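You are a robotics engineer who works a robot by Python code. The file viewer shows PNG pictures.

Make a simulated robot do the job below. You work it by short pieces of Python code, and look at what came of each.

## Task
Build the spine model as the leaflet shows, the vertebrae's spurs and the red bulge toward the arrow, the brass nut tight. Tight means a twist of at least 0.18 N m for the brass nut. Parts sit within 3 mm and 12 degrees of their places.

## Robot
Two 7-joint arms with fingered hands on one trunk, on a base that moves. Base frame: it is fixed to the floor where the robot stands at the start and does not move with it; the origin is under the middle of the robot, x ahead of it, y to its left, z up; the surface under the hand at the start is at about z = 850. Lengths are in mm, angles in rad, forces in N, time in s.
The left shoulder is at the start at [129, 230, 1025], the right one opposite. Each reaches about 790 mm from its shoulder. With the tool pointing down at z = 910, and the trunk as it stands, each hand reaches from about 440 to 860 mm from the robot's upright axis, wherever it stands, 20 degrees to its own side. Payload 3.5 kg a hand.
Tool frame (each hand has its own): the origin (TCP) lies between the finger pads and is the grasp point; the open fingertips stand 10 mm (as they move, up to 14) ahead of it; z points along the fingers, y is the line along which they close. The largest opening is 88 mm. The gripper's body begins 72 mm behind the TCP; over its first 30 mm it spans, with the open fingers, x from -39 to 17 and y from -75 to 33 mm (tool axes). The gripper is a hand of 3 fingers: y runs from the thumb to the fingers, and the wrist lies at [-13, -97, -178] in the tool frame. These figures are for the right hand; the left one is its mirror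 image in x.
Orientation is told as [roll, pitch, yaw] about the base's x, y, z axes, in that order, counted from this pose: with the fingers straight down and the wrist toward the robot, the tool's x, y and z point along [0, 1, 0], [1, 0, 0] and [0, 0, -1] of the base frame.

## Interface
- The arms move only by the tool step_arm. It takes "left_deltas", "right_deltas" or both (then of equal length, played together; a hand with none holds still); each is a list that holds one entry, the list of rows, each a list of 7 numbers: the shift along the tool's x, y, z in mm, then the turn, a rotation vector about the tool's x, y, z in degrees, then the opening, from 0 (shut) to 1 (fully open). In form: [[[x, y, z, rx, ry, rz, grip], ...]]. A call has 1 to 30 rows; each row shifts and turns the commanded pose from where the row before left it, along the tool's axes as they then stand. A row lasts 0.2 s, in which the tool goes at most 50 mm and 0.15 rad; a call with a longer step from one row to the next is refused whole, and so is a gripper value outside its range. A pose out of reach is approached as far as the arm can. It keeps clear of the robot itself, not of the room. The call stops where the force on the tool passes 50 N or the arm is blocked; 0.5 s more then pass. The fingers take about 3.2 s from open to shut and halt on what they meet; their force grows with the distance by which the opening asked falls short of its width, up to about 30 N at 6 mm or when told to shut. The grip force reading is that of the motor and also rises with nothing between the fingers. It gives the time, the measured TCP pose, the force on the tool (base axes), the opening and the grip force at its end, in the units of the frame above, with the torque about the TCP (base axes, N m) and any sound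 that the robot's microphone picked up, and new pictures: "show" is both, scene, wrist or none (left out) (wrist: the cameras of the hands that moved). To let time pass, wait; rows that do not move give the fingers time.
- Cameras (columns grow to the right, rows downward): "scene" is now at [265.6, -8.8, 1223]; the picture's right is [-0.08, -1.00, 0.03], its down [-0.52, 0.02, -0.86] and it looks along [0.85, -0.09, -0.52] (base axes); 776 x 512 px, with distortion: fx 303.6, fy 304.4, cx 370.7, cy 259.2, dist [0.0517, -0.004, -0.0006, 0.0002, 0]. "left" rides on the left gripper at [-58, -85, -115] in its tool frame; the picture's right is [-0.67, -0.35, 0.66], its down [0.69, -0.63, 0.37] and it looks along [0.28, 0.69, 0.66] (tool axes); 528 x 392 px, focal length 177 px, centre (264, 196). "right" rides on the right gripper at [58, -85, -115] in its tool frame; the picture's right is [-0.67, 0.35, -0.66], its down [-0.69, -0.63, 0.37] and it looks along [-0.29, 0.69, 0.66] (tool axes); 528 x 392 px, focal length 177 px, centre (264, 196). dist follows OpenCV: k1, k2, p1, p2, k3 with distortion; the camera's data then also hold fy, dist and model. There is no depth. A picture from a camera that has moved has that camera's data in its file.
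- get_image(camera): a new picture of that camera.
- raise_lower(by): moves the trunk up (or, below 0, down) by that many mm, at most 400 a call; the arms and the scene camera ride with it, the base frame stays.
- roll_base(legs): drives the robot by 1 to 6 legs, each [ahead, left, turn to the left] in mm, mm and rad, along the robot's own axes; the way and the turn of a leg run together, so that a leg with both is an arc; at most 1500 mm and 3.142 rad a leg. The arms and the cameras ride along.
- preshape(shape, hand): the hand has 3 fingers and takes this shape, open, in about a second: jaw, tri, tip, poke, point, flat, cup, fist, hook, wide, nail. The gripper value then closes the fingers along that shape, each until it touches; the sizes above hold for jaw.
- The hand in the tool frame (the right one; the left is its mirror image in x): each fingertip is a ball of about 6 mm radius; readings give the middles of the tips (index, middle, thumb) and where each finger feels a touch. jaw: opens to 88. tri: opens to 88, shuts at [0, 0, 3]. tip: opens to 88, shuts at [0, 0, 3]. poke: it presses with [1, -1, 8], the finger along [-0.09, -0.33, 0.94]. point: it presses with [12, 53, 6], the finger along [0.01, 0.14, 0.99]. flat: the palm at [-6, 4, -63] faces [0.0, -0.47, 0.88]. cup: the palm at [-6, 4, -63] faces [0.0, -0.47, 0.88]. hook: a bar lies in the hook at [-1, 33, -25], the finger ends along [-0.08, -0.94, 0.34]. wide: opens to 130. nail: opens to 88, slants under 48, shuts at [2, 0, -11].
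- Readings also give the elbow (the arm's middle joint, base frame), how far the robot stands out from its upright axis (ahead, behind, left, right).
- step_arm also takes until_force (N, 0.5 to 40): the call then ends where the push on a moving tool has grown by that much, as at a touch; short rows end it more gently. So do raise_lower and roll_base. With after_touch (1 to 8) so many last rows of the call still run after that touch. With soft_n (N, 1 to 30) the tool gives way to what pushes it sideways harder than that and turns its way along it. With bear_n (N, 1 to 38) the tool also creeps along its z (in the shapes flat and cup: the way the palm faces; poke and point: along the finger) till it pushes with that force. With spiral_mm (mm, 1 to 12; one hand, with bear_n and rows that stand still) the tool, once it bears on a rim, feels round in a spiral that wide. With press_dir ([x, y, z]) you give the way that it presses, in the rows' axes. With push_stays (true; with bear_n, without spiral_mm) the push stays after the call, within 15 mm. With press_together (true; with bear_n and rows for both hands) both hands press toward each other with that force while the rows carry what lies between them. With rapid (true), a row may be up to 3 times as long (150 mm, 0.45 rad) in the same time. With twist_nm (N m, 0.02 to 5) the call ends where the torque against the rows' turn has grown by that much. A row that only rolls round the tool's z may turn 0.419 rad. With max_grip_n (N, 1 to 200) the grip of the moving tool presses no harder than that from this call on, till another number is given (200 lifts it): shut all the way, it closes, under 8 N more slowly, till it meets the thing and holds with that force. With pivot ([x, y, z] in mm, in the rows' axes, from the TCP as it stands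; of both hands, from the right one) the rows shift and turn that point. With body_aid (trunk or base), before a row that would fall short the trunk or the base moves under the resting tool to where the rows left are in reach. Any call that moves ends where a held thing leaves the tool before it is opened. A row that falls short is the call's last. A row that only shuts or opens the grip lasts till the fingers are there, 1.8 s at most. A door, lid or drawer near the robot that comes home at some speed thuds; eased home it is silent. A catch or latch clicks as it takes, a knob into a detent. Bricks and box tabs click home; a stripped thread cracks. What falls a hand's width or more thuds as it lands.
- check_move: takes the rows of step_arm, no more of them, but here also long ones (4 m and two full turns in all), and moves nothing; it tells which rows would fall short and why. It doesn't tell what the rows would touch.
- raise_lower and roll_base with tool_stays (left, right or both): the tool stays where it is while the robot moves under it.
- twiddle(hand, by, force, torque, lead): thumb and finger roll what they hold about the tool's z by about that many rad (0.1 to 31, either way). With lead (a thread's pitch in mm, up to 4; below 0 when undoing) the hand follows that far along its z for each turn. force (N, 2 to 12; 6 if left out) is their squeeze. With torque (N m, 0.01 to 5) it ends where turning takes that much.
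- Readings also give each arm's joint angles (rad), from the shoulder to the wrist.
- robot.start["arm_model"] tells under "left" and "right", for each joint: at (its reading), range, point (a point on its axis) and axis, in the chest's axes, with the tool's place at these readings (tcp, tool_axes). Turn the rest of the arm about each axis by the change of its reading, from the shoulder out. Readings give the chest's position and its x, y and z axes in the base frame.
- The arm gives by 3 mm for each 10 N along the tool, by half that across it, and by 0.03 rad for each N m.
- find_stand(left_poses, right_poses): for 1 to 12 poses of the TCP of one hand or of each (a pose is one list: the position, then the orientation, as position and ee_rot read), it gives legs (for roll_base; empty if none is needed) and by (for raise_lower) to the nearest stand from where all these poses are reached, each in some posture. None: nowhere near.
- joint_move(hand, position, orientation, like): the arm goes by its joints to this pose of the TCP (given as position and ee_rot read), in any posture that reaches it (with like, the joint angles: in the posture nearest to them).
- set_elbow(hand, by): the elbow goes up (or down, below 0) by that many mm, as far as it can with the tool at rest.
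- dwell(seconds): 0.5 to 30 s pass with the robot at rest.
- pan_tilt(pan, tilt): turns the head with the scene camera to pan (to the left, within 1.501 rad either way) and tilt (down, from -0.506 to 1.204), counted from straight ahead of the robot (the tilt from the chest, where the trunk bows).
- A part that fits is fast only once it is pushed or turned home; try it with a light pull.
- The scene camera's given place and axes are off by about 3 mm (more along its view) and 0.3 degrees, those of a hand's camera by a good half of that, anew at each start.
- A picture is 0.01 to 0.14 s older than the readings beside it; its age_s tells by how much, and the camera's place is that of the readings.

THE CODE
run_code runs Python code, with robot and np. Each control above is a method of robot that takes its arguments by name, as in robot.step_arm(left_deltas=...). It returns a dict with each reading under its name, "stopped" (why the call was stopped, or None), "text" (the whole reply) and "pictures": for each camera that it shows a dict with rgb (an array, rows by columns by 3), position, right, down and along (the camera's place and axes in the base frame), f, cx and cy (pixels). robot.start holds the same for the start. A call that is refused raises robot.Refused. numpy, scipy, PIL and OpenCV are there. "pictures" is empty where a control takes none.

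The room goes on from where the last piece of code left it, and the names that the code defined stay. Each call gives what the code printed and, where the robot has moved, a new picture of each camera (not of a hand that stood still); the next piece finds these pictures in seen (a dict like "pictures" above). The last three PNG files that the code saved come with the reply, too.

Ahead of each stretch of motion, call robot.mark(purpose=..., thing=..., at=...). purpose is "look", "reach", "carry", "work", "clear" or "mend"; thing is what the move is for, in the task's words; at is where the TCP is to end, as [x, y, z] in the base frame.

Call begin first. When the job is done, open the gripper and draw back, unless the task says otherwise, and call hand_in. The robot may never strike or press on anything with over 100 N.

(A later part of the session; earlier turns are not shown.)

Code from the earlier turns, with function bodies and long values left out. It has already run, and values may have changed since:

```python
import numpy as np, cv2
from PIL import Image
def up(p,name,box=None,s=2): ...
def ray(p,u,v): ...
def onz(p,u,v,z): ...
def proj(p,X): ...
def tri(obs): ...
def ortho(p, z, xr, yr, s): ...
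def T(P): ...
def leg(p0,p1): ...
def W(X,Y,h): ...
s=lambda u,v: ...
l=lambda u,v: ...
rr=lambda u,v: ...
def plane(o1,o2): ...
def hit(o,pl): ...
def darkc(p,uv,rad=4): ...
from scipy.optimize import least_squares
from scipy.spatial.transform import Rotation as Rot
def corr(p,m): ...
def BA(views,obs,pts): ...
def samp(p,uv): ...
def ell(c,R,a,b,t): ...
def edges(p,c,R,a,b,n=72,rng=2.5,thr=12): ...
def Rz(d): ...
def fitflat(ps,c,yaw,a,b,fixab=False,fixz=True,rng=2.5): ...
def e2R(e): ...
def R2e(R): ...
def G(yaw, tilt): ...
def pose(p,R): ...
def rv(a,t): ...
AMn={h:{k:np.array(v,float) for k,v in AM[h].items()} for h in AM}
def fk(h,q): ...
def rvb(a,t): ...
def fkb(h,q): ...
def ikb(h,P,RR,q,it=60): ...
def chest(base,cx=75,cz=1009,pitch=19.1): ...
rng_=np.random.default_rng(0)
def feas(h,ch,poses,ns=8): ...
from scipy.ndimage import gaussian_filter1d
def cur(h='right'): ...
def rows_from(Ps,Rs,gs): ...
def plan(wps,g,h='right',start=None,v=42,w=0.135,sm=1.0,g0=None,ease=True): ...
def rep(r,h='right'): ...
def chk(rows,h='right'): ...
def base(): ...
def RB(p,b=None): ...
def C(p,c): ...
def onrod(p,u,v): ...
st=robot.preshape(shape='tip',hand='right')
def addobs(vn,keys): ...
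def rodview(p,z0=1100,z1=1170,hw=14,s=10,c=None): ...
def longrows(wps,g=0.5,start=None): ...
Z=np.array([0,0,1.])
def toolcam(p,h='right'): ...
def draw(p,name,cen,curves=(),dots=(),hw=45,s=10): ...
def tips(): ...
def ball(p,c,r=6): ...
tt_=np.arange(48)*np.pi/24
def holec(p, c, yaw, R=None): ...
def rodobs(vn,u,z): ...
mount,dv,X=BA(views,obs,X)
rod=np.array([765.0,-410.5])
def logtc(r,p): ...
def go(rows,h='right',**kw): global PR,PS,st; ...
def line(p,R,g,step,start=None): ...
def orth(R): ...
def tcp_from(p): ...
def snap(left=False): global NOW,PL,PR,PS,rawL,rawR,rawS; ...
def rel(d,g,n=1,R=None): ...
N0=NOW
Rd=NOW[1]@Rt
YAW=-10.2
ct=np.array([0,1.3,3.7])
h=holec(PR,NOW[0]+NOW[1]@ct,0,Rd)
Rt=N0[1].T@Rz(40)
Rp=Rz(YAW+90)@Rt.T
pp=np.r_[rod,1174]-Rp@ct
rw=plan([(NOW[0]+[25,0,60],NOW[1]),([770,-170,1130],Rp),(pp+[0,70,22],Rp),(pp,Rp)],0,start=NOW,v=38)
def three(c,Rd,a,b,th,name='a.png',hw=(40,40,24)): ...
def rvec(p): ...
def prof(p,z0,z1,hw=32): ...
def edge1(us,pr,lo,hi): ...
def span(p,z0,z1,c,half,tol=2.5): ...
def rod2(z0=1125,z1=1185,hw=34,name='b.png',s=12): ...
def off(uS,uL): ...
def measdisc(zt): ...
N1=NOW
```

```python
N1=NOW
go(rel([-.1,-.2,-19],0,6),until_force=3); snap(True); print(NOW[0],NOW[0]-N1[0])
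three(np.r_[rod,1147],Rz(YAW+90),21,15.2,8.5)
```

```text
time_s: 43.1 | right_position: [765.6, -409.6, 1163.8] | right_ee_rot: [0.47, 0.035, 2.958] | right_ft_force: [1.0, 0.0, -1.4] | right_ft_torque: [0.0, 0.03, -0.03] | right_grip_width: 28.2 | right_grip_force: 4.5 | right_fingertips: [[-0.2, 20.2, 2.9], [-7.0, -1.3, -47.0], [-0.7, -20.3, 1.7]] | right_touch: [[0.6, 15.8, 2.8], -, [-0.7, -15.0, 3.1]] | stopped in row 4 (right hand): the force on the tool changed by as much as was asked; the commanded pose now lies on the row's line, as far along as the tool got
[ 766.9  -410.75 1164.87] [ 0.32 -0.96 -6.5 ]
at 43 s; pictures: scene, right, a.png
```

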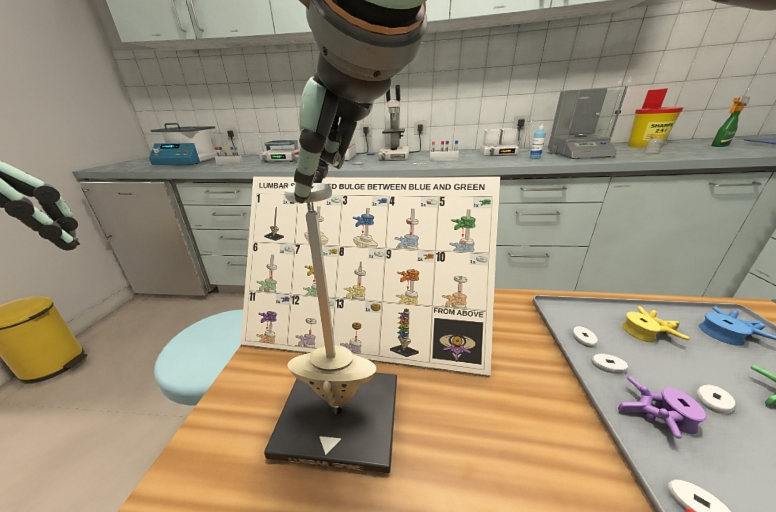

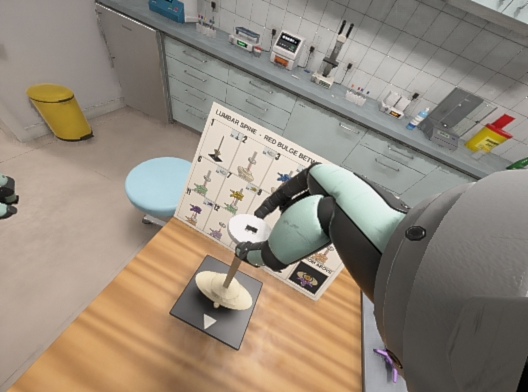

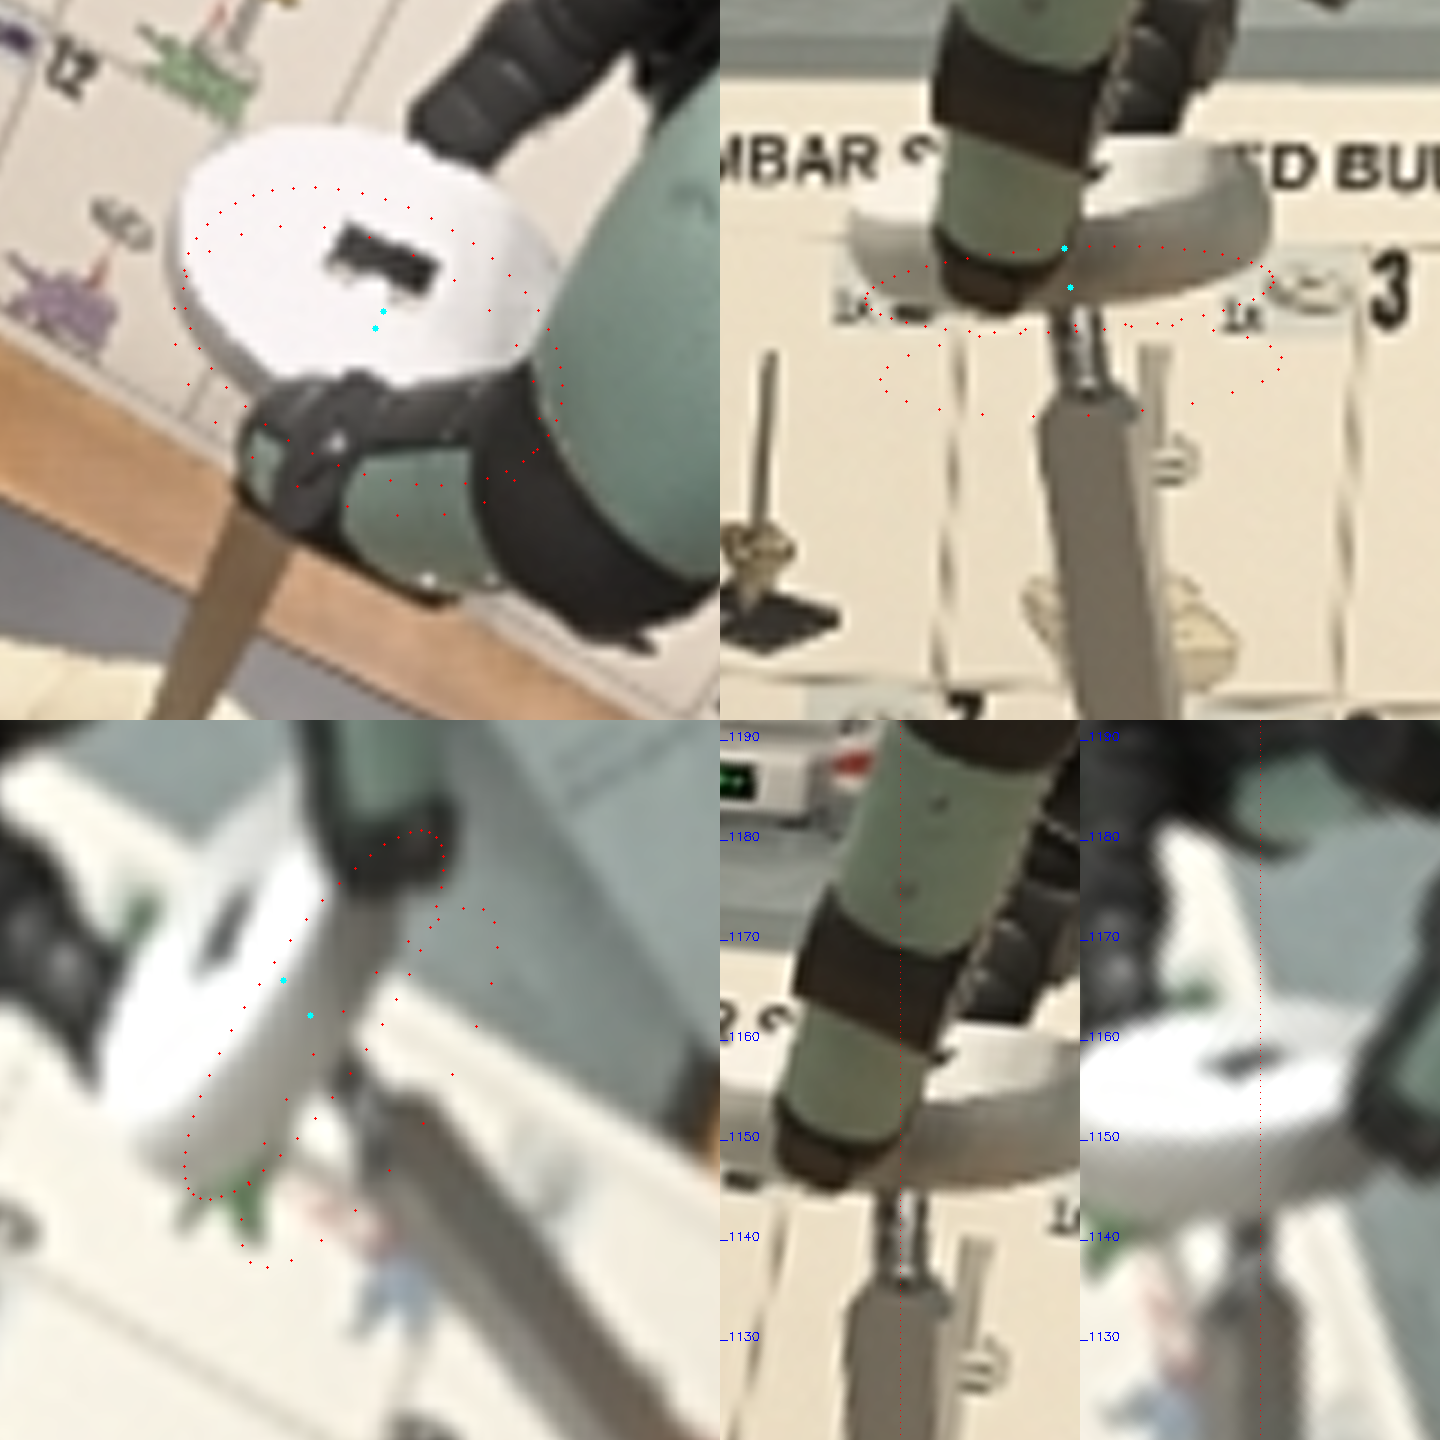

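```python
o=measdisc(1158); rod2()
def fit6(ps,c,R,a,b,rng=2.5,free=True):
    # own shift for each camera, common turn
    n=len(ps); x=np.zeros(3+3*n)
    for it in range(3):
        Rr=Rot.from_rotvec(np.radians(x[:3])).as_matrix()@R
        E=[[np.array(z) for z in zip(*edges(p,c[i]+x[3+3*i:6+3*i],Rr,a,b,n=96,rng=rng if it==0 else 1.5,thr=8))] for i,p in enumerate(ps)]
        def f(x):
            Rr=Rot.from_rotvec(np.radians(x[:3])).as_matrix()@R
            return np.concatenate([((proj(p,ell(c[i]+x[3+3*i:6+3*i],Rr,a,b,e[0]))-e[1])*e[2]).sum(1) for i,(p,e) in enumerate(zip(ps,E)) if len(e)]+[x[3:]*.15])
        Q=least_squares(f,x,loss='cauchy',f_scale=.25); x=Q.x
    print('turn about base x,y,z',x[:3],'shifts',x[3:],[len(e[0]) if len(e) else 0 for e in E],np.median(np.abs(Q.fun)))
    return [c[i]+x[3+3*i:6+3*i] for i in range(n)],Rot.from_rotvec(np.radians(x[:3])).as_matrix()@R
cc=[NOW[0]+NOW[1]@ct,np.r_[rod,1158],np.r_[rod+[-1.5,0],1158]]
cs,Rf=fit6([PR,PS,PL],cc,Rz(YAW+90),20.6,15.1)
Image.fromarray(np.hstack([cv2.resize(draw(p,None,c,[ell(c,Rf,20.6,15.1,tt_)],[c],hw=w,s=10),(520,520)) for p,c,w in zip([PR,PS,PL],cs,(32,32,18))])).save('a.png')
```

```text
stud [ 0.05  5.5  -0.9   4.8 ] disc [ 0.2 42.2] -1.16 ztop 1158.0 offset [-0.37  0.09] R check -0.07 0.03 yaw err 6.5
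turn about base x,y,z [3.95 2.04 0.62] shifts [-2.1  -0.79 -4.95  0.66 -1.42  0.02 -0.45 -0.24 -0.66] [54, 10, 55] 0.12661706261222558
at 43 s; pictures: b.png, a.png
```

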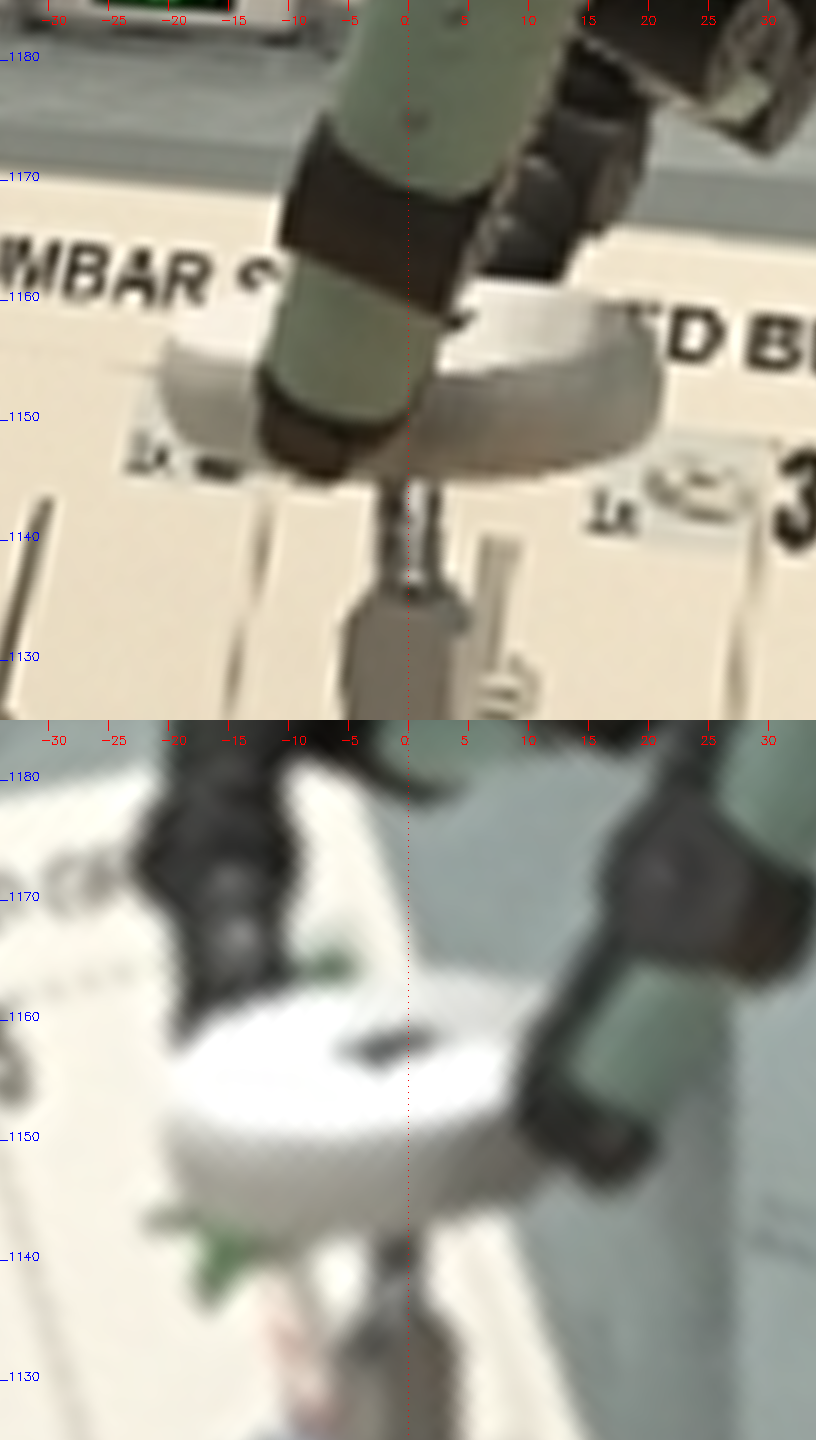

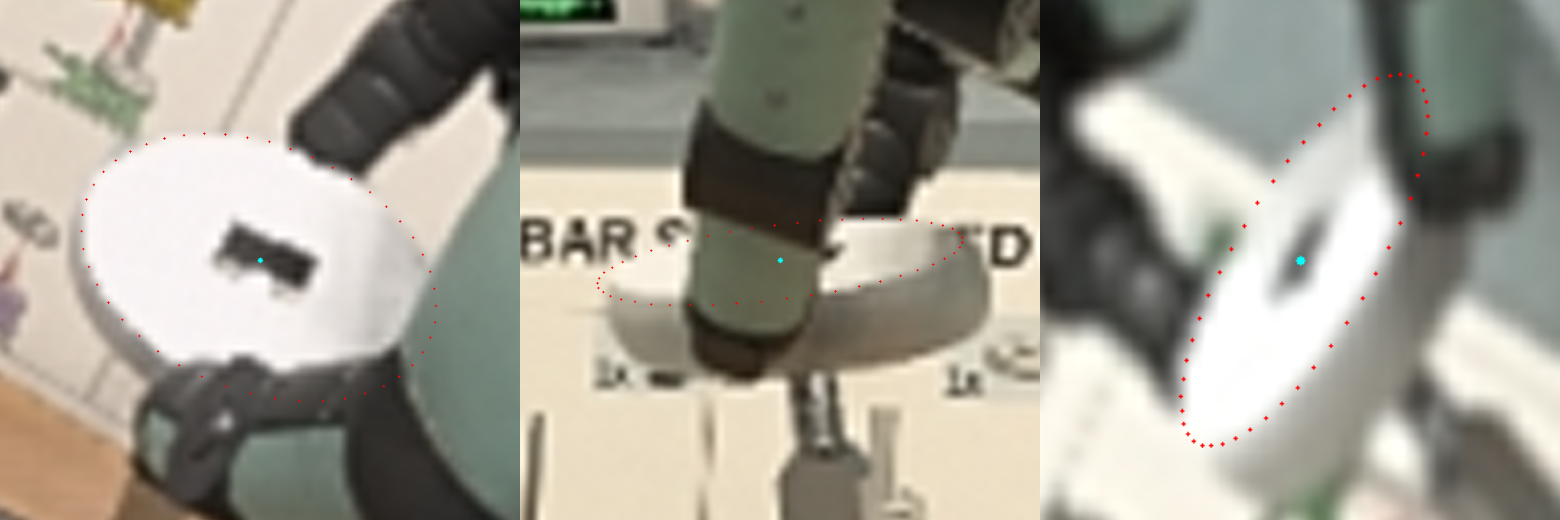

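```python
N1=NOW
go(rel([.6,-.1,-2],0,1)+rel([0,0,-33],0,10),until_force=4); snap(True); print(NOW[0],NOW[0]-N1[0])
rod2(1100,1160); draw(PR,'a.png',NOW[0],[],[],hw=60,s=7);
```

```text
time_s: 45.6 | right_position: [767.6, -409.6, 1128.6] | right_ee_rot: [0.47, 0.035, 2.958] | right_ft_force: [-0.6, 0.4, -0.1] | right_ft_torque: [-0.03, 0.02, 0.01] | right_grip_width: 26.8 | right_grip_force: 4.1 | right_fingertips: [[-0.2, 20.2, 2.9], [-7.4, -1.7, -46.5], [-0.8, -19.6, 3.0]] | right_touch: [[-0.1, 16.4, 4.0], -, [0.6, -14.7, 3.5]]
[ 767.01 -409.18 1129.93] [  0.1    1.58 -34.94]
at 46 s; pictures: scene, right, b.png, a.png
```

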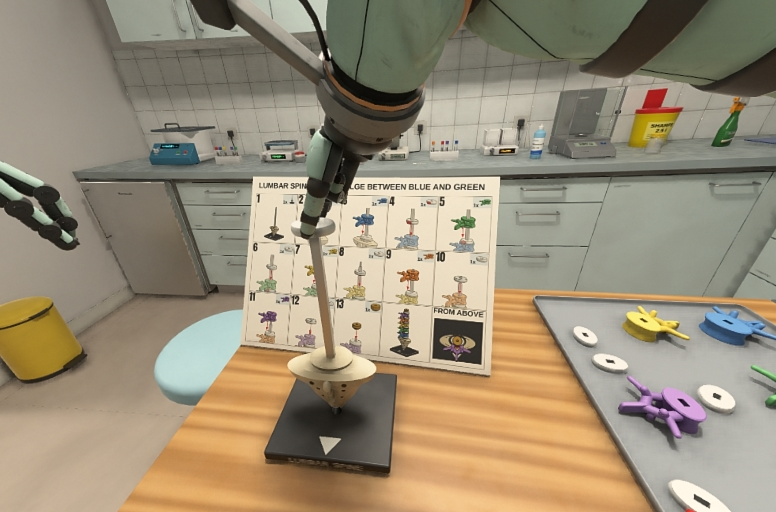

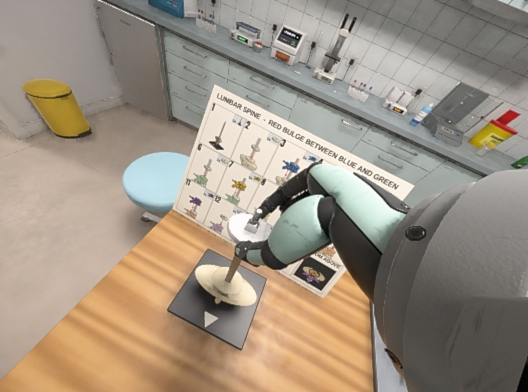

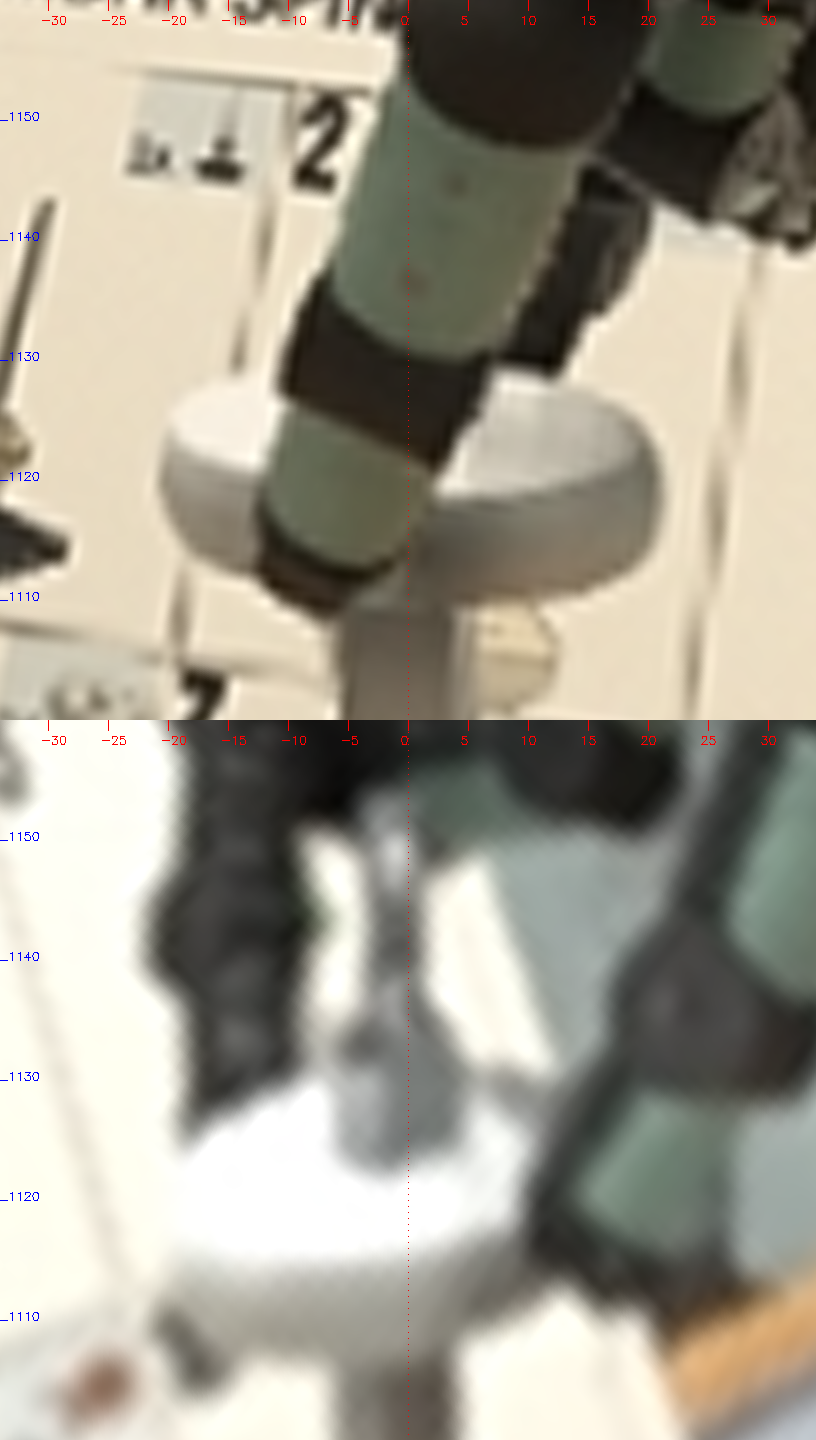

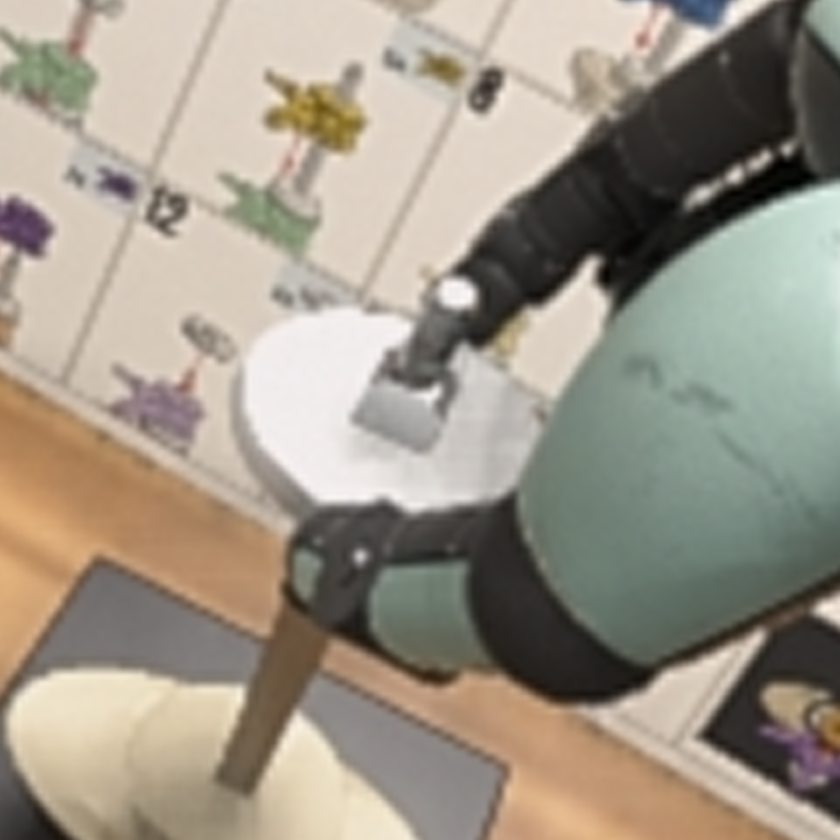

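```python
N1=NOW
go(rel([0,0,-80],0,8),until_force=4); snap(True); print(NOW[0],NOW[0]-N1[0],R2e(NOW[1])*100)
print(span(PL,1138,1146,-.5,2.5,2.5))
```

```text
time_s: 49.2 | right_position: [767.9, -409.8, 1049.1] | right_ee_rot: [0.47, 0.035, 2.958] | right_ft_force: [0.0, -0.1, -0.5] | right_ft_torque: [0.0, 0.0, 0.02] | right_grip_width: 27.2 | right_grip_force: 3.4 | right_fingertips: [[0.2, 20.7, 4.8], [-7.4, -1.7, -46.5], [-0.8, -19.6, 3.0]] | right_touch: [[0.3, 16.9, 3.6], -, [-0.2, -14.5, 3.4]]
[ 768.6  -409.68 1049.12] [  1.59  -0.51 -80.81] [ 46.76   3.35 295.84]
(np.float64(-1.0), np.float64(4.8))
at 49 s; pictures: scene, right
```

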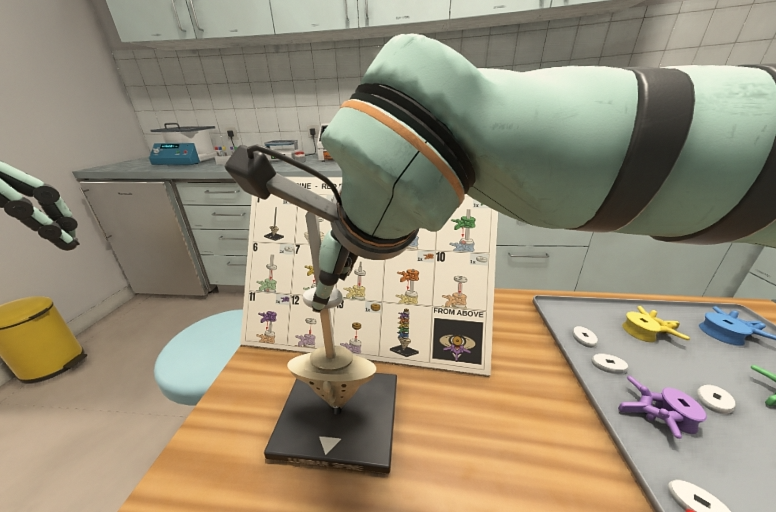

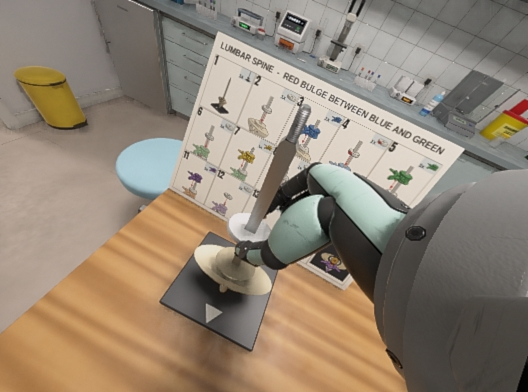

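```python
go(rel([-.5,0,-72],0,8)+rel([0,0,-5],0,3),until_force=4); snap(); print(NOW[0])
if NOW[0][2]<980:
    robot.mark(purpose="clear",thing="the first white disc",at=list(map(float,NOW[0])))
    go([[0,0,0,0,0,0,.62]]); snap(True)
    three(np.r_[rod,964],Rz(YAW+90),21,15.2,8.5)
```

```text
time_s: 53.1 | right_position: [766.9, -408.7, 973.5] | right_ee_rot: [0.47, 0.035, 2.958] | right_ft_force: [0.6, 0.2, -0.2] | right_ft_torque: [-0.01, 0.06, -0.03] | right_grip_width: 26.2 | right_grip_force: 3.8 | right_fingertips: [[0.9, 19.4, 3.3], [-7.4, -1.7, -46.5], [0.1, -19.3, 2.9]] | right_touch: [[1.4, 16.0, 3.6], -, [0.7, -15.3, 3.2]]
[ 768.14 -409.16  971.6 ]
time_s: 54.6 | right_position: [766.9, -408.8, 973.6] | right_ee_rot: [0.47, 0.035, 2.958] | right_ft_force: [-0.4, -0.5, -0.4] | right_mean force: [0.0, -0.03, -0.03] | right_ft_torque: [-0.02, 0.04, 0.0] | right_grip_width: 52.8 | right_grip_force: 0.2 | right_fingertips: [[0.6, 33.1, 2.8], [-7.5, -3.2, -40.6], [0.5, -34.1, 2.6]]
at 55 s; pictures: scene, right, a.png
```

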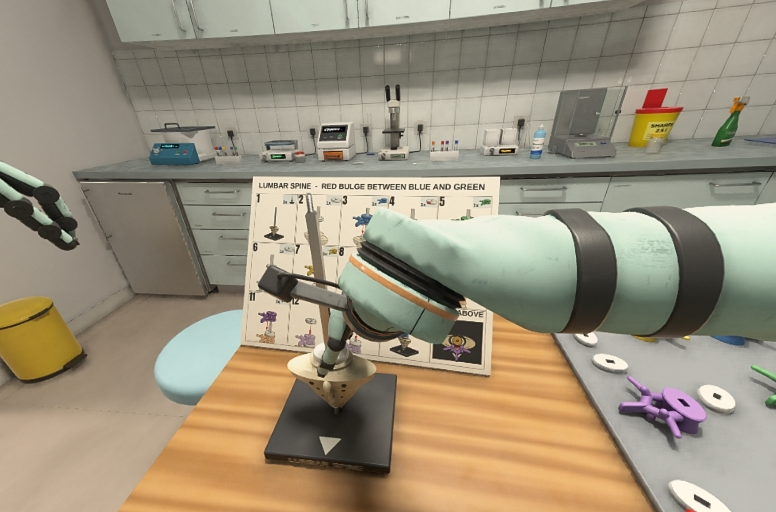

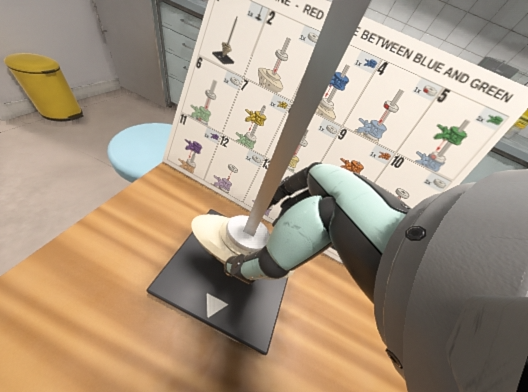

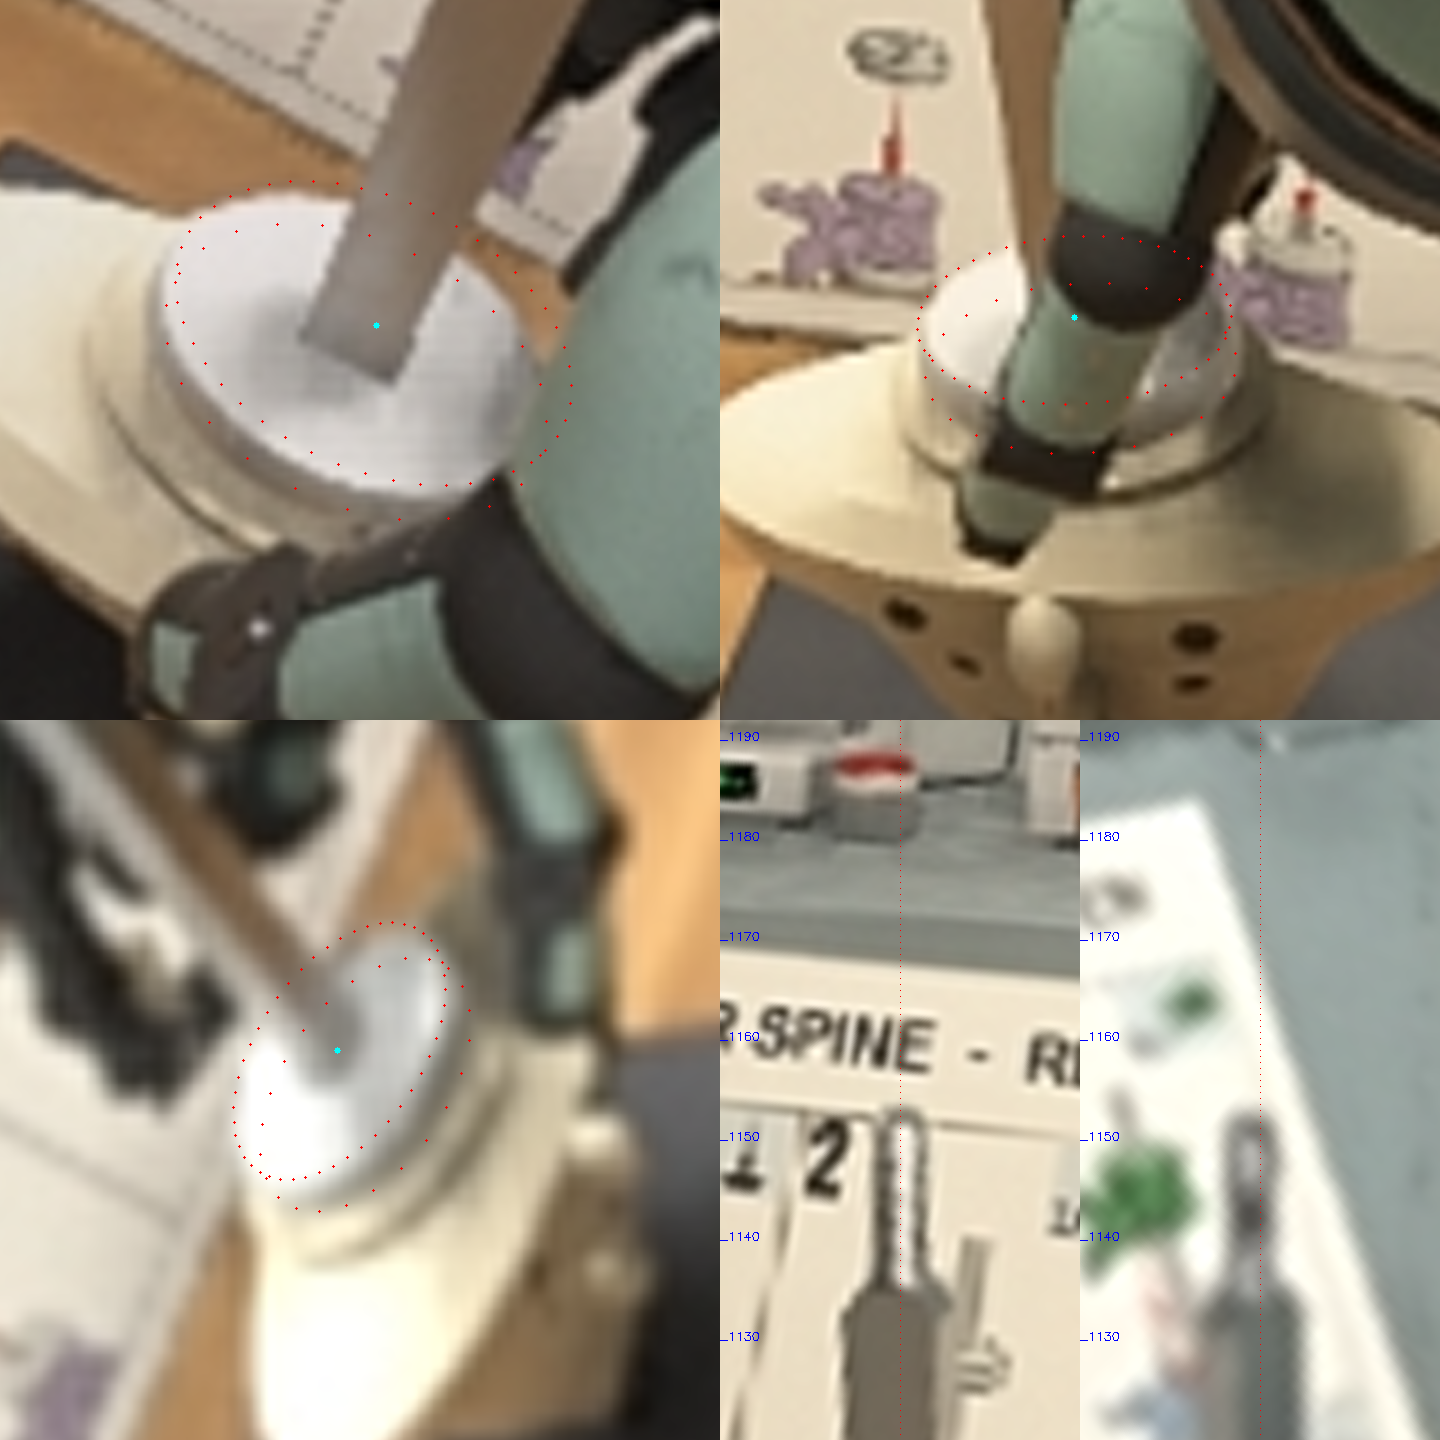

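```python
def virt(p,R,b):
    b0=base(); Q=Rz(np.degrees(b0[2]-b[2])); return np.r_[b0[:2],0]+Q@(np.array(p,float)-np.r_[b[:2],0]),Q@R
def B(Y,Xx=880,h=0): return W(Xx,Y,np.pi+0.012+np.radians(h))
def short(wps,start=None):
    t=robot.check_move(right_deltas=[longrows(wps,start=start)])['text'].split('\n')[0]; return t.replace('; with body_aid the robot looks for a place from which the rows are in reach','').replace('right hand would fall short','SHORT').replace(' (1 is at the shoulder)','')
out=(NOW[0]+[25,110,50],NOW[1])
for tl in (27,):
  for Y in (-620,-520,-420,-320):
    Rg=G(192,tl); print('pick',tl,Y,short([out,virt(X['blue']+60*Z,Rg,B(Y)),virt(X['blue']-10*Z,Rg,B(Y))]))
  for Y in (-620,-680,-740,-800):
    Rp=G(79.8,tl); print('place',tl,Y,short([out,virt(X['blue']+60*Z,Rg,B(-320)),virt([830,-60,1100],G(140,tl),B(-500))]+[virt([*rod,z],Rp,B(Y)) for z in (1195,1100,975)]))
```

```text
pick 27 -620 SHORT: row 2, 3 (row 2: joint 7 at its end; short by 257.0 mm and 0.192 rad; no clear posture reaches the last pose from here; it does with the base 200.0 mm ahead and 0.0 to the left)
pick 27 -520 SHORT: row 2, 3 (row 2: joint 7 at its end; short by 184.0 mm and 0.175 rad; the last pose is in reach with the trunk moved by -100.0 mm)
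pick 27 -420 SHORT: row 2, 3 (row 2: joint 7 at its end; short by 122.0 mm and 0.14 rad; another posture of the arm reaches the last pose)
pick 27 -320 SHORT: row 2, 3 (row 2: joint 7 at its end; short by 72.0 mm and 0.105 rad; another posture of the arm reaches the last pose)
place 27 -620 SHORT: row 2, 3, 4, 5, 6 (row 2: joint 7 at its end; short by 72.0 mm and 0.105 rad; no clear posture reaches the last pose from here; it does with the base 71.0 mm ahead and 71.0 to the left; it does with the tool turned by [-0.227, 0.035, 0.122] rad about the base axes)
place 27 -680 SHORT: row 2, 3, 4, 5 (row 2: joint 7 at its end; short by 72.0 mm and 0.105 rad; another posture of the arm reaches the last pose)
place 27 -740 SHORT: row 2, 3 (row 2: joint 7 at its end; short by 72.0 mm and 0.105 rad; another posture of the arm reaches the last pose)
place 27 -800 SHORT: row 2, 3 (row 2: joint 7 at its end; short by 72.0 mm and 0.105 rad; another posture of the arm reaches the last pose)
at 55 s; pictures: scene
```

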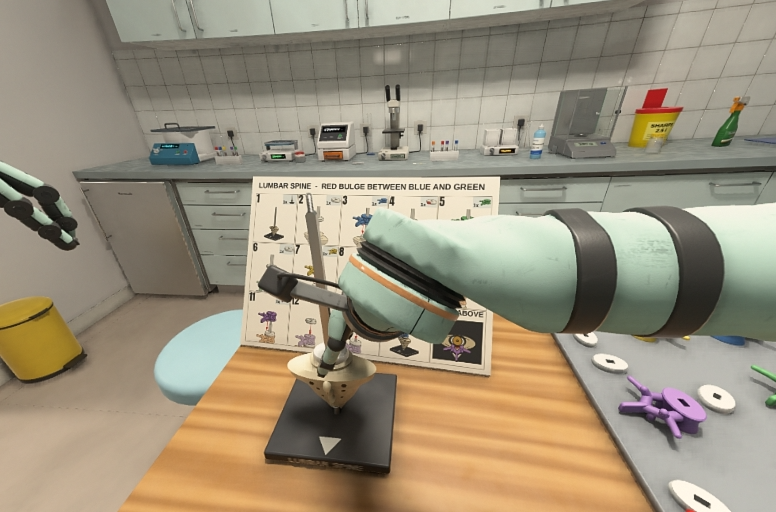

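```python
print(st['right_joint angles'])
for tl in (25,):
  for Y,hh in ((-270,0),(-220,0),(-170,0),(-320,12)):
    Rg=G(192,tl); print('pick',tl,Y,hh,short([out,virt(X['blue']+60*Z,Rg,B(Y,h=hh)),virt(X['blue']-10*Z,Rg,B(Y,h=hh))]))
def sols(p,R,b=None,h='right',ns=150,**kw):
    c,Rc=chest(b or base(),**kw); lo,hi=AMn[h]['range'].T
    q,e=ikb(h,np.tile((np.array(p)-c)@Rc,(ns,1)),np.tile(Rc.T@R,(ns,1,1)),lo+(hi-lo)*(.1+.8*rng_.random((ns,7))),it=80)
    return q[e<1]
def fam(q):
    s=''
    for sg in (1,-1):
        for s5 in (1,-1):
            m=q[(q[:,5]*sg>0)&(q[:,4]*s5>0)]
            if len(m): s+=' [j6%+d j5 %.1f..%.1f j7 %.1f..%.1f j3 %.1f..%.1f]'%(sg,m[:,4].min(),m[:,4].max(),m[:,6].min(),m[:,6].max(),m[:,2].min(),m[:,2].max())
    return s
for nm,p,R,Y in (('blue',X['blue'],G(192,25),-420),('blue',X['blue'],G(192,25),-320),('blue-',X['blue'],G(192,-30),-620),('pl80hi',[*rod,1190],G(80,25),-740),('pl80lo',[*rod,980],G(80,25),-740),
  ('pl170hi',[*rod,1180],G(170,27),-620),('pl170lo',[*rod,1020],G(170,27),-620),('pl260hi',[*rod,1190],G(260,-35),-620),('pl260lo',[*rod,1000],G(260,-35),-620),
  ('red',X['red'],G(220,-35),-620),('green',X['green'],G(192,-32),-620),('purple',X['purple'],G(170,-32),-620),('orange-',X['orange'],G(49,-32),-620),('orange+',X['orange'],G(229,27),-740),
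  ('dD',X['dD'],G(219,27),-620),('dB',X['dB'],G(260,27),-620),('dE',X['dE'],G(267,27),-620),('dE2',X['dE'],G(87,27),-620)):
    print(nm,Y,fam(sols(p,R,B(Y))))
```

```text
[2.215, 0.705, -1.367, 1.805, -2.267, 1.381, -1.632]
pick 25 -270 0 SHORT: row 2, 3 (row 2: joint 7 at its end; short by 52.0 mm and 0.087 rad; another posture of the arm reaches the last pose)
pick 25 -220 0 SHORT: row 2, 3 (row 2: joint 7 at its end; short by 39.0 mm and 0.07 rad; another posture of the arm reaches the last pose)
pick 25 -170 0 SHORT: row 2, 3 (row 2: joint 7 at its end; short by 30.0 mm and 0.052 rad; another posture of the arm reaches the last pose)
pick 25 -320 12 SHORT: row 2, 3 (row 2: joint 7 at its end; short by 73.0 mm and 0.035 rad; another posture of the arm reaches the last pose)
blue -420  [j6+1 j5 1.2..2.2 j7 1.8..1.8 j3 1.4..2.5] [j6+1 j5 -2.7..-0.0 j7 2.1..2.4 j3 -2.5..0.1] [j6-1 j5 0.0..2.8 j7 -0.1..0.2 j3 -1.5..1.6] [j6-1 j5 -2.8..-0.1 j7 -0.4..-0.2 j3 -2.5..2.5]
blue -320  [j6+1 j5 1.3..2.8 j7 1.8..2.2 j3 0.6..2.5] [j6+1 j5 -2.8..-0.0 j7 2.3..2.8 j3 -2.5..0.1] [j6-1 j5 0.2..2.8 j7 0.0..0.4 j3 -1.7..1.4] [j6-1 j5 -2.8..-0.0 j7 -0.5..-0.1 j3 -2.5..2.5]
blue- -620  [j6+1 j5 1.7..2.8 j7 1.1..1.7 j3 0.5..2.0] [j6+1 j5 -2.8..-1.1 j7 2.2..2.7 j3 -2.5..-0.2] [j6-1 j5 0.0..2.3 j7 -0.9..-0.0 j3 -2.5..1.1] [j6-1 j5 -0.6..-0.0 j7 -1.3..-0.9 j3 1.2..1.8]
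pl80hi -740  [j6+1 j5 -2.4..-2.4 j7 -1.9..-1.9 j3 -1.9..-1.9]
pl80lo -740  [j6+1 j5 -2.7..-1.5 j7 -1.2..-0.8 j3 -2.2..-1.5] [j6-1 j5 2.7..2.8 j7 -2.5..-2.0 j3 -2.0..-1.6]
pl170hi -620  [j6+1 j5 -2.8..-1.3 j7 -2.5..-2.1 j3 -1.9..-0.7] [j6-1 j5 1.8..2.5 j7 1.7..2.4 j3 -1.9..-0.2]
pl170lo -620  [j6+1 j5 2.6..2.8 j7 -3.0..-2.7 j3 -0.5..-0.4] [j6+1 j5 -2.8..-1.4 j7 -2.2..-1.5 j3 -2.2..-0.8] [j6-1 j5 1.5..2.0 j7 2.0..2.4 j3 -2.2..-0.2]
pl260hi -620  [j6+1 j5 2.7..2.8 j7 1.4..1.5 j3 -0.0..0.1] [j6+1 j5 -2.7..-1.0 j7 2.0..2.3 j3 -1.8..-0.4] [j6-1 j5 1.5..2.7 j7 -0.4..0.4 j3 -1.9..0.3]
pl260lo -620  [j6+1 j5 2.3..2.8 j7 1.1..1.6 j3 -0.3..-0.0] [j6+1 j5 -2.8..-1.0 j7 2.2..3.0 j3 -2.2..-0.6] [j6-1 j5 1.3..2.3 j7 -0.3..0.3 j3 -2.2..-0.0]
red -620  [j6+1 j5 -2.6..-2.6 j7 -2.9..-2.8 j3 0.9..1.4] [j6-1 j5 1.0..1.0 j7 0.8..0.8 j3 0.9..1.4]
green -620  [j6+1 j5 1.8..2.8 j7 0.4..1.7 j3 0.5..2.5] [j6+1 j5 -2.8..-1.6 j7 -3.0..3.0 j3 -1.1..0.1] [j6-1 j5 0.0..1.7 j7 -1.2..0.4 j3 -2.4..1.4] [j6-1 j5 -0.9..-0.2 j7 -2.3..-1.4 j3 1.6..2.5]
purple -620  [j6+1 j5 1.6..1.8 j7 1.3..1.6 j3 0.1..2.5] [j6+1 j5 -2.8..-2.4 j7 -2.7..-2.2 j3 -2.5..1.3] [j6-1 j5 0.0..1.5 j7 -0.0..1.6 j3 -2.5..1.4] [j6-1 j5 -1.0..-0.0 j7 -1.5..-0.1 j3 0.5..2.5]
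orange- -620  [j6+1 j5 0.0..0.0 j7 2.9..3.0 j3 1.5..1.5] [j6+1 j5 -2.4..-0.0 j7 -3.0..2.7 j3 -2.5..2.5] [j6-1 j5 -2.4..-0.8 j7 1.6..1.8 j3 1.2..2.5]
orange+ -740  [j6+1 j5 0.0..0.0 j7 -0.1..0.1 j3 2.4..2.5] [j6+1 j5 -2.2..-0.0 j7 -0.2..1.1 j3 -1.6..2.3] [j6-1 j5 -2.8..-0.7 j7 -1.0..-0.5 j3 -2.5..2.5]
dD -620  [j6+1 j5 0.7..0.8 j7 0.3..0.8 j3 2.0..2.5] [j6+1 j5 -2.6..-0.3 j7 1.5..1.8 j3 -2.5..0.0] [j6-1 j5 0.1..2.8 j7 -0.4..0.6 j3 -0.9..2.0] [j6-1 j5 -2.8..-0.0 j7 -0.8..-0.4 j3 -2.4..2.5]
dB -620 
dE -620  [j6+1 j5 -1.9..-1.3 j7 0.1..0.1 j3 -2.5..-1.8] [j6-1 j5 -2.6..-2.4 j7 -1.0..-0.6 j3 -2.5..-1.8]
dE2 -620  [j6+1 j5 1.7..2.8 j7 -3.0..2.8 j3 0.5..2.5] [j6+1 j5 -2.8..-2.4 j7 -1.5..-0.5 j3 -2.2..1.2] [j6-1 j5 0.0..1.4 j7 0.8..3.0 j3 -2.5..1.2] [j6-1 j5 -0.6..-0.0 j7 -1.0..0.8 j3 1.3..2.4]
at 55 s; pictures: scene
```

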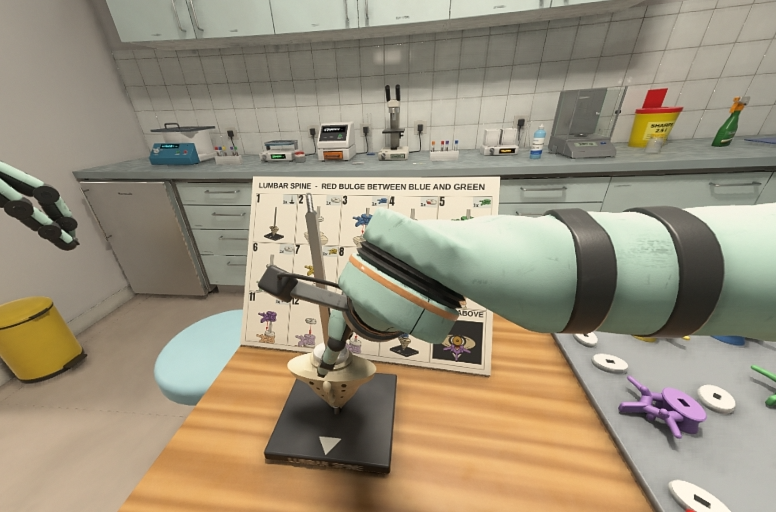

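```python
def cyc(k,yw,ywp,tl,Yg,Yp,zlo=980):
    Rg=G(yw,tl); Rp=G(ywp,tl); mid=lambda y:(RB([480,-220,1040]),G(y,tl))
    w=[out,mid(120),mid((120+yw)/2),virt(X[k]+60*Z,Rg,B(Yg)),virt(np.r_[X[k][:2],863],Rg,B(Yg)),virt(X[k]+60*Z,Rg,B(Yg)),mid((yw+ywp)/2)]+[virt([*rod,z],Rp,B(Yp)) for z in (1190,1100,zlo)]
    print(k,yw,ywp,tl,Yg,Yp,short(w))
for Y in (-370,-320,-270,-220): cyc('blue',192,80,19,Y,-742)
for Y in (-520,-470,-420,-370): cyc('yellow',185,80,19,Y,-742)
cyc('red',40,80,20,-742,-742)
for Y in (-742,-680,-620): cyc('green',12,80,20,Y,-742)
for Y in (-742,-680,-620): cyc('purple',-10,80,20,Y,-742)
for Y in (-742,-620,-500): cyc('orange',-131,80,20,Y,-742)
for Y in (-400,-200,-50): cyc('orange',229,80,20,Y,-742)
for k_,yw in (('dD',39),('dB',80),('dE',87),('dC',164)): cyc(k_,yw,170,24,-742,-742)
for k_,yw in (('dC',74),('dB',170),('dD',129)): cyc(k_,yw,80,20,-742,-742)
```

```text
blue 192 80 19 -370 -742 SHORT: row 4, 5, 6, 7, 8 (row 4: joint 7 at its end; short by 79.0 mm and 0.175 rad; another posture of the arm reaches the last pose)
blue 192 80 19 -320 -742 SHORT: row 4, 5, 6, 7, 8 (row 4: joint 7 at its end; short by 64.0 mm and 0.14 rad; another posture of the arm reaches the last pose)
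blue 192 80 19 -270 -742 SHORT: row 4, 5, 6, 8 (row 4: joint 7 at its end; short by 51.0 mm and 0.105 rad; another posture of the arm reaches the last pose)
blue 192 80 19 -220 -742 SHORT: row 4, 5, 6, 8 (row 4: joint 7 at its end; short by 38.0 mm and 0.07 rad; another posture of the arm reaches the last pose)
yellow 185 80 19 -520 -742 SHORT: row 4, 5, 6, 7, 8 (row 4: joint 7 at its end; short by 57.0 mm and 0.122 rad; another posture of the arm reaches the last pose)
yellow 185 80 19 -470 -742 SHORT: row 4, 5, 6, 8 (row 4: joint 7 at its end; short by 37.0 mm and 0.087 rad; another posture of the arm reaches the last pose)
yellow 185 80 19 -420 -742 SHORT: row 4, 5, 6, 8 (row 4: joint 7 at its end; short by 21.0 mm and 0.035 rad; another posture of the arm reaches the last pose)
yellow 185 80 19 -370 -742 SHORT: row 4, 6, 8 (row 4: joint 7 at its end; short by 6.0 mm and 0.017 rad; another posture of the arm reaches the last pose)
red 40 80 20 -742 -742 SHORT: row 8 (row 8: the arm would meet the robot's body; short by 17.0 mm and 0.017 rad; another posture of the arm reaches the last pose)
green 12 80 20 -742 -742 SHORT: row 4, 5, 6, 8 (row 4: the arm is stretched; short by 38.0 mm and 0.087 rad; another posture of the arm reaches the last pose)
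green 12 80 20 -680 -742 SHORT: row 4, 5, 6, 8 (row 4: the arm is stretched; short by 12.0 mm and 0.035 rad; another posture of the arm reaches the last pose)
green 12 80 20 -620 -742 SHORT: row 8 (row 8: the arm would meet the robot's body; short by 20.0 mm and 0.035 rad; another posture of the arm reaches the last pose)
purple -10 80 20 -742 -742 SHORT: row 8 (row 8: the arm would meet the robot's body; short by 22.0 mm and 0.07 rad; another posture of the arm reaches the last pose)
purple -10 80 20 -680 -742 SHORT: row 8 (row 8: the arm would meet the robot's body; short by 22.0 mm and 0.07 rad; another posture of the arm reaches the last pose)
purple -10 80 20 -620 -742 SHORT: row 8 (row 8: the arm would meet the robot's body; short by 22.0 mm and 0.07 rad; another posture of the arm reaches the last pose)
orange -131 80 20 -742 -742 SHORT: row 8 (row 8: joint 3, 6 at its end; short by 239.0 mm and 1.641 rad; another posture of the arm reaches the last pose)
orange -131 80 20 -620 -742 SHORT: row 8 (row 8: joint 3, 6 at its end; short by 239.0 mm and 1.641 rad; another posture of the arm reaches the last pose)
orange -131 80 20 -500 -742 SHORT: row 8 (row 8: joint 3, 6 at its end; short by 239.0 mm and 1.641 rad; another posture of the arm reaches the last pose)
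orange 229 80 20 -400 -742 SHORT: row 4, 5, 6, 7, 8 (row 4: joint 7 at its end; short by 63.0 mm and 0.524 rad; another posture of the arm reaches the last pose)
orange 229 80 20 -200 -742 SHORT: row 4, 5, 6, 8 (row 4: joint 7 at its end; short by 16.0 mm and 0.052 rad; another posture of the arm reaches the last pose)
orange 229 80 20 -50 -742 SHORT: row 8 (row 8: the arm would meet the robot's body; short by 9.0 mm and 0.035 rad; another posture of the arm reaches the last pose)
dD 39 170 24 -742 -742 every row is in reach
dB 80 170 24 -742 -742 every row is in reach
dE 87 170 24 -742 -742 every row is in reach
dC 164 170 24 -742 -742 every row is in reach
dC 74 80 20 -742 -742 SHORT: row 8 (row 8: the arm would meet the robot's body; short by 11.0 mm and 0.0 rad; another posture of the arm reaches the last pose)
dB 170 80 20 -742 -742 SHORT: row 4, 5, 6, 8 (row 4: joint 7 at its end; short by 42.0 mm and 0.07 rad; another posture of the arm reaches the last pose)
dD 129 80 20 -742 -742 SHORT: row 8 (row 8: the arm would meet the robot's body; short by 8.0 mm and 0.017 rad; another posture of the arm reaches the last pose)
at 55 s; pictures: scene
```

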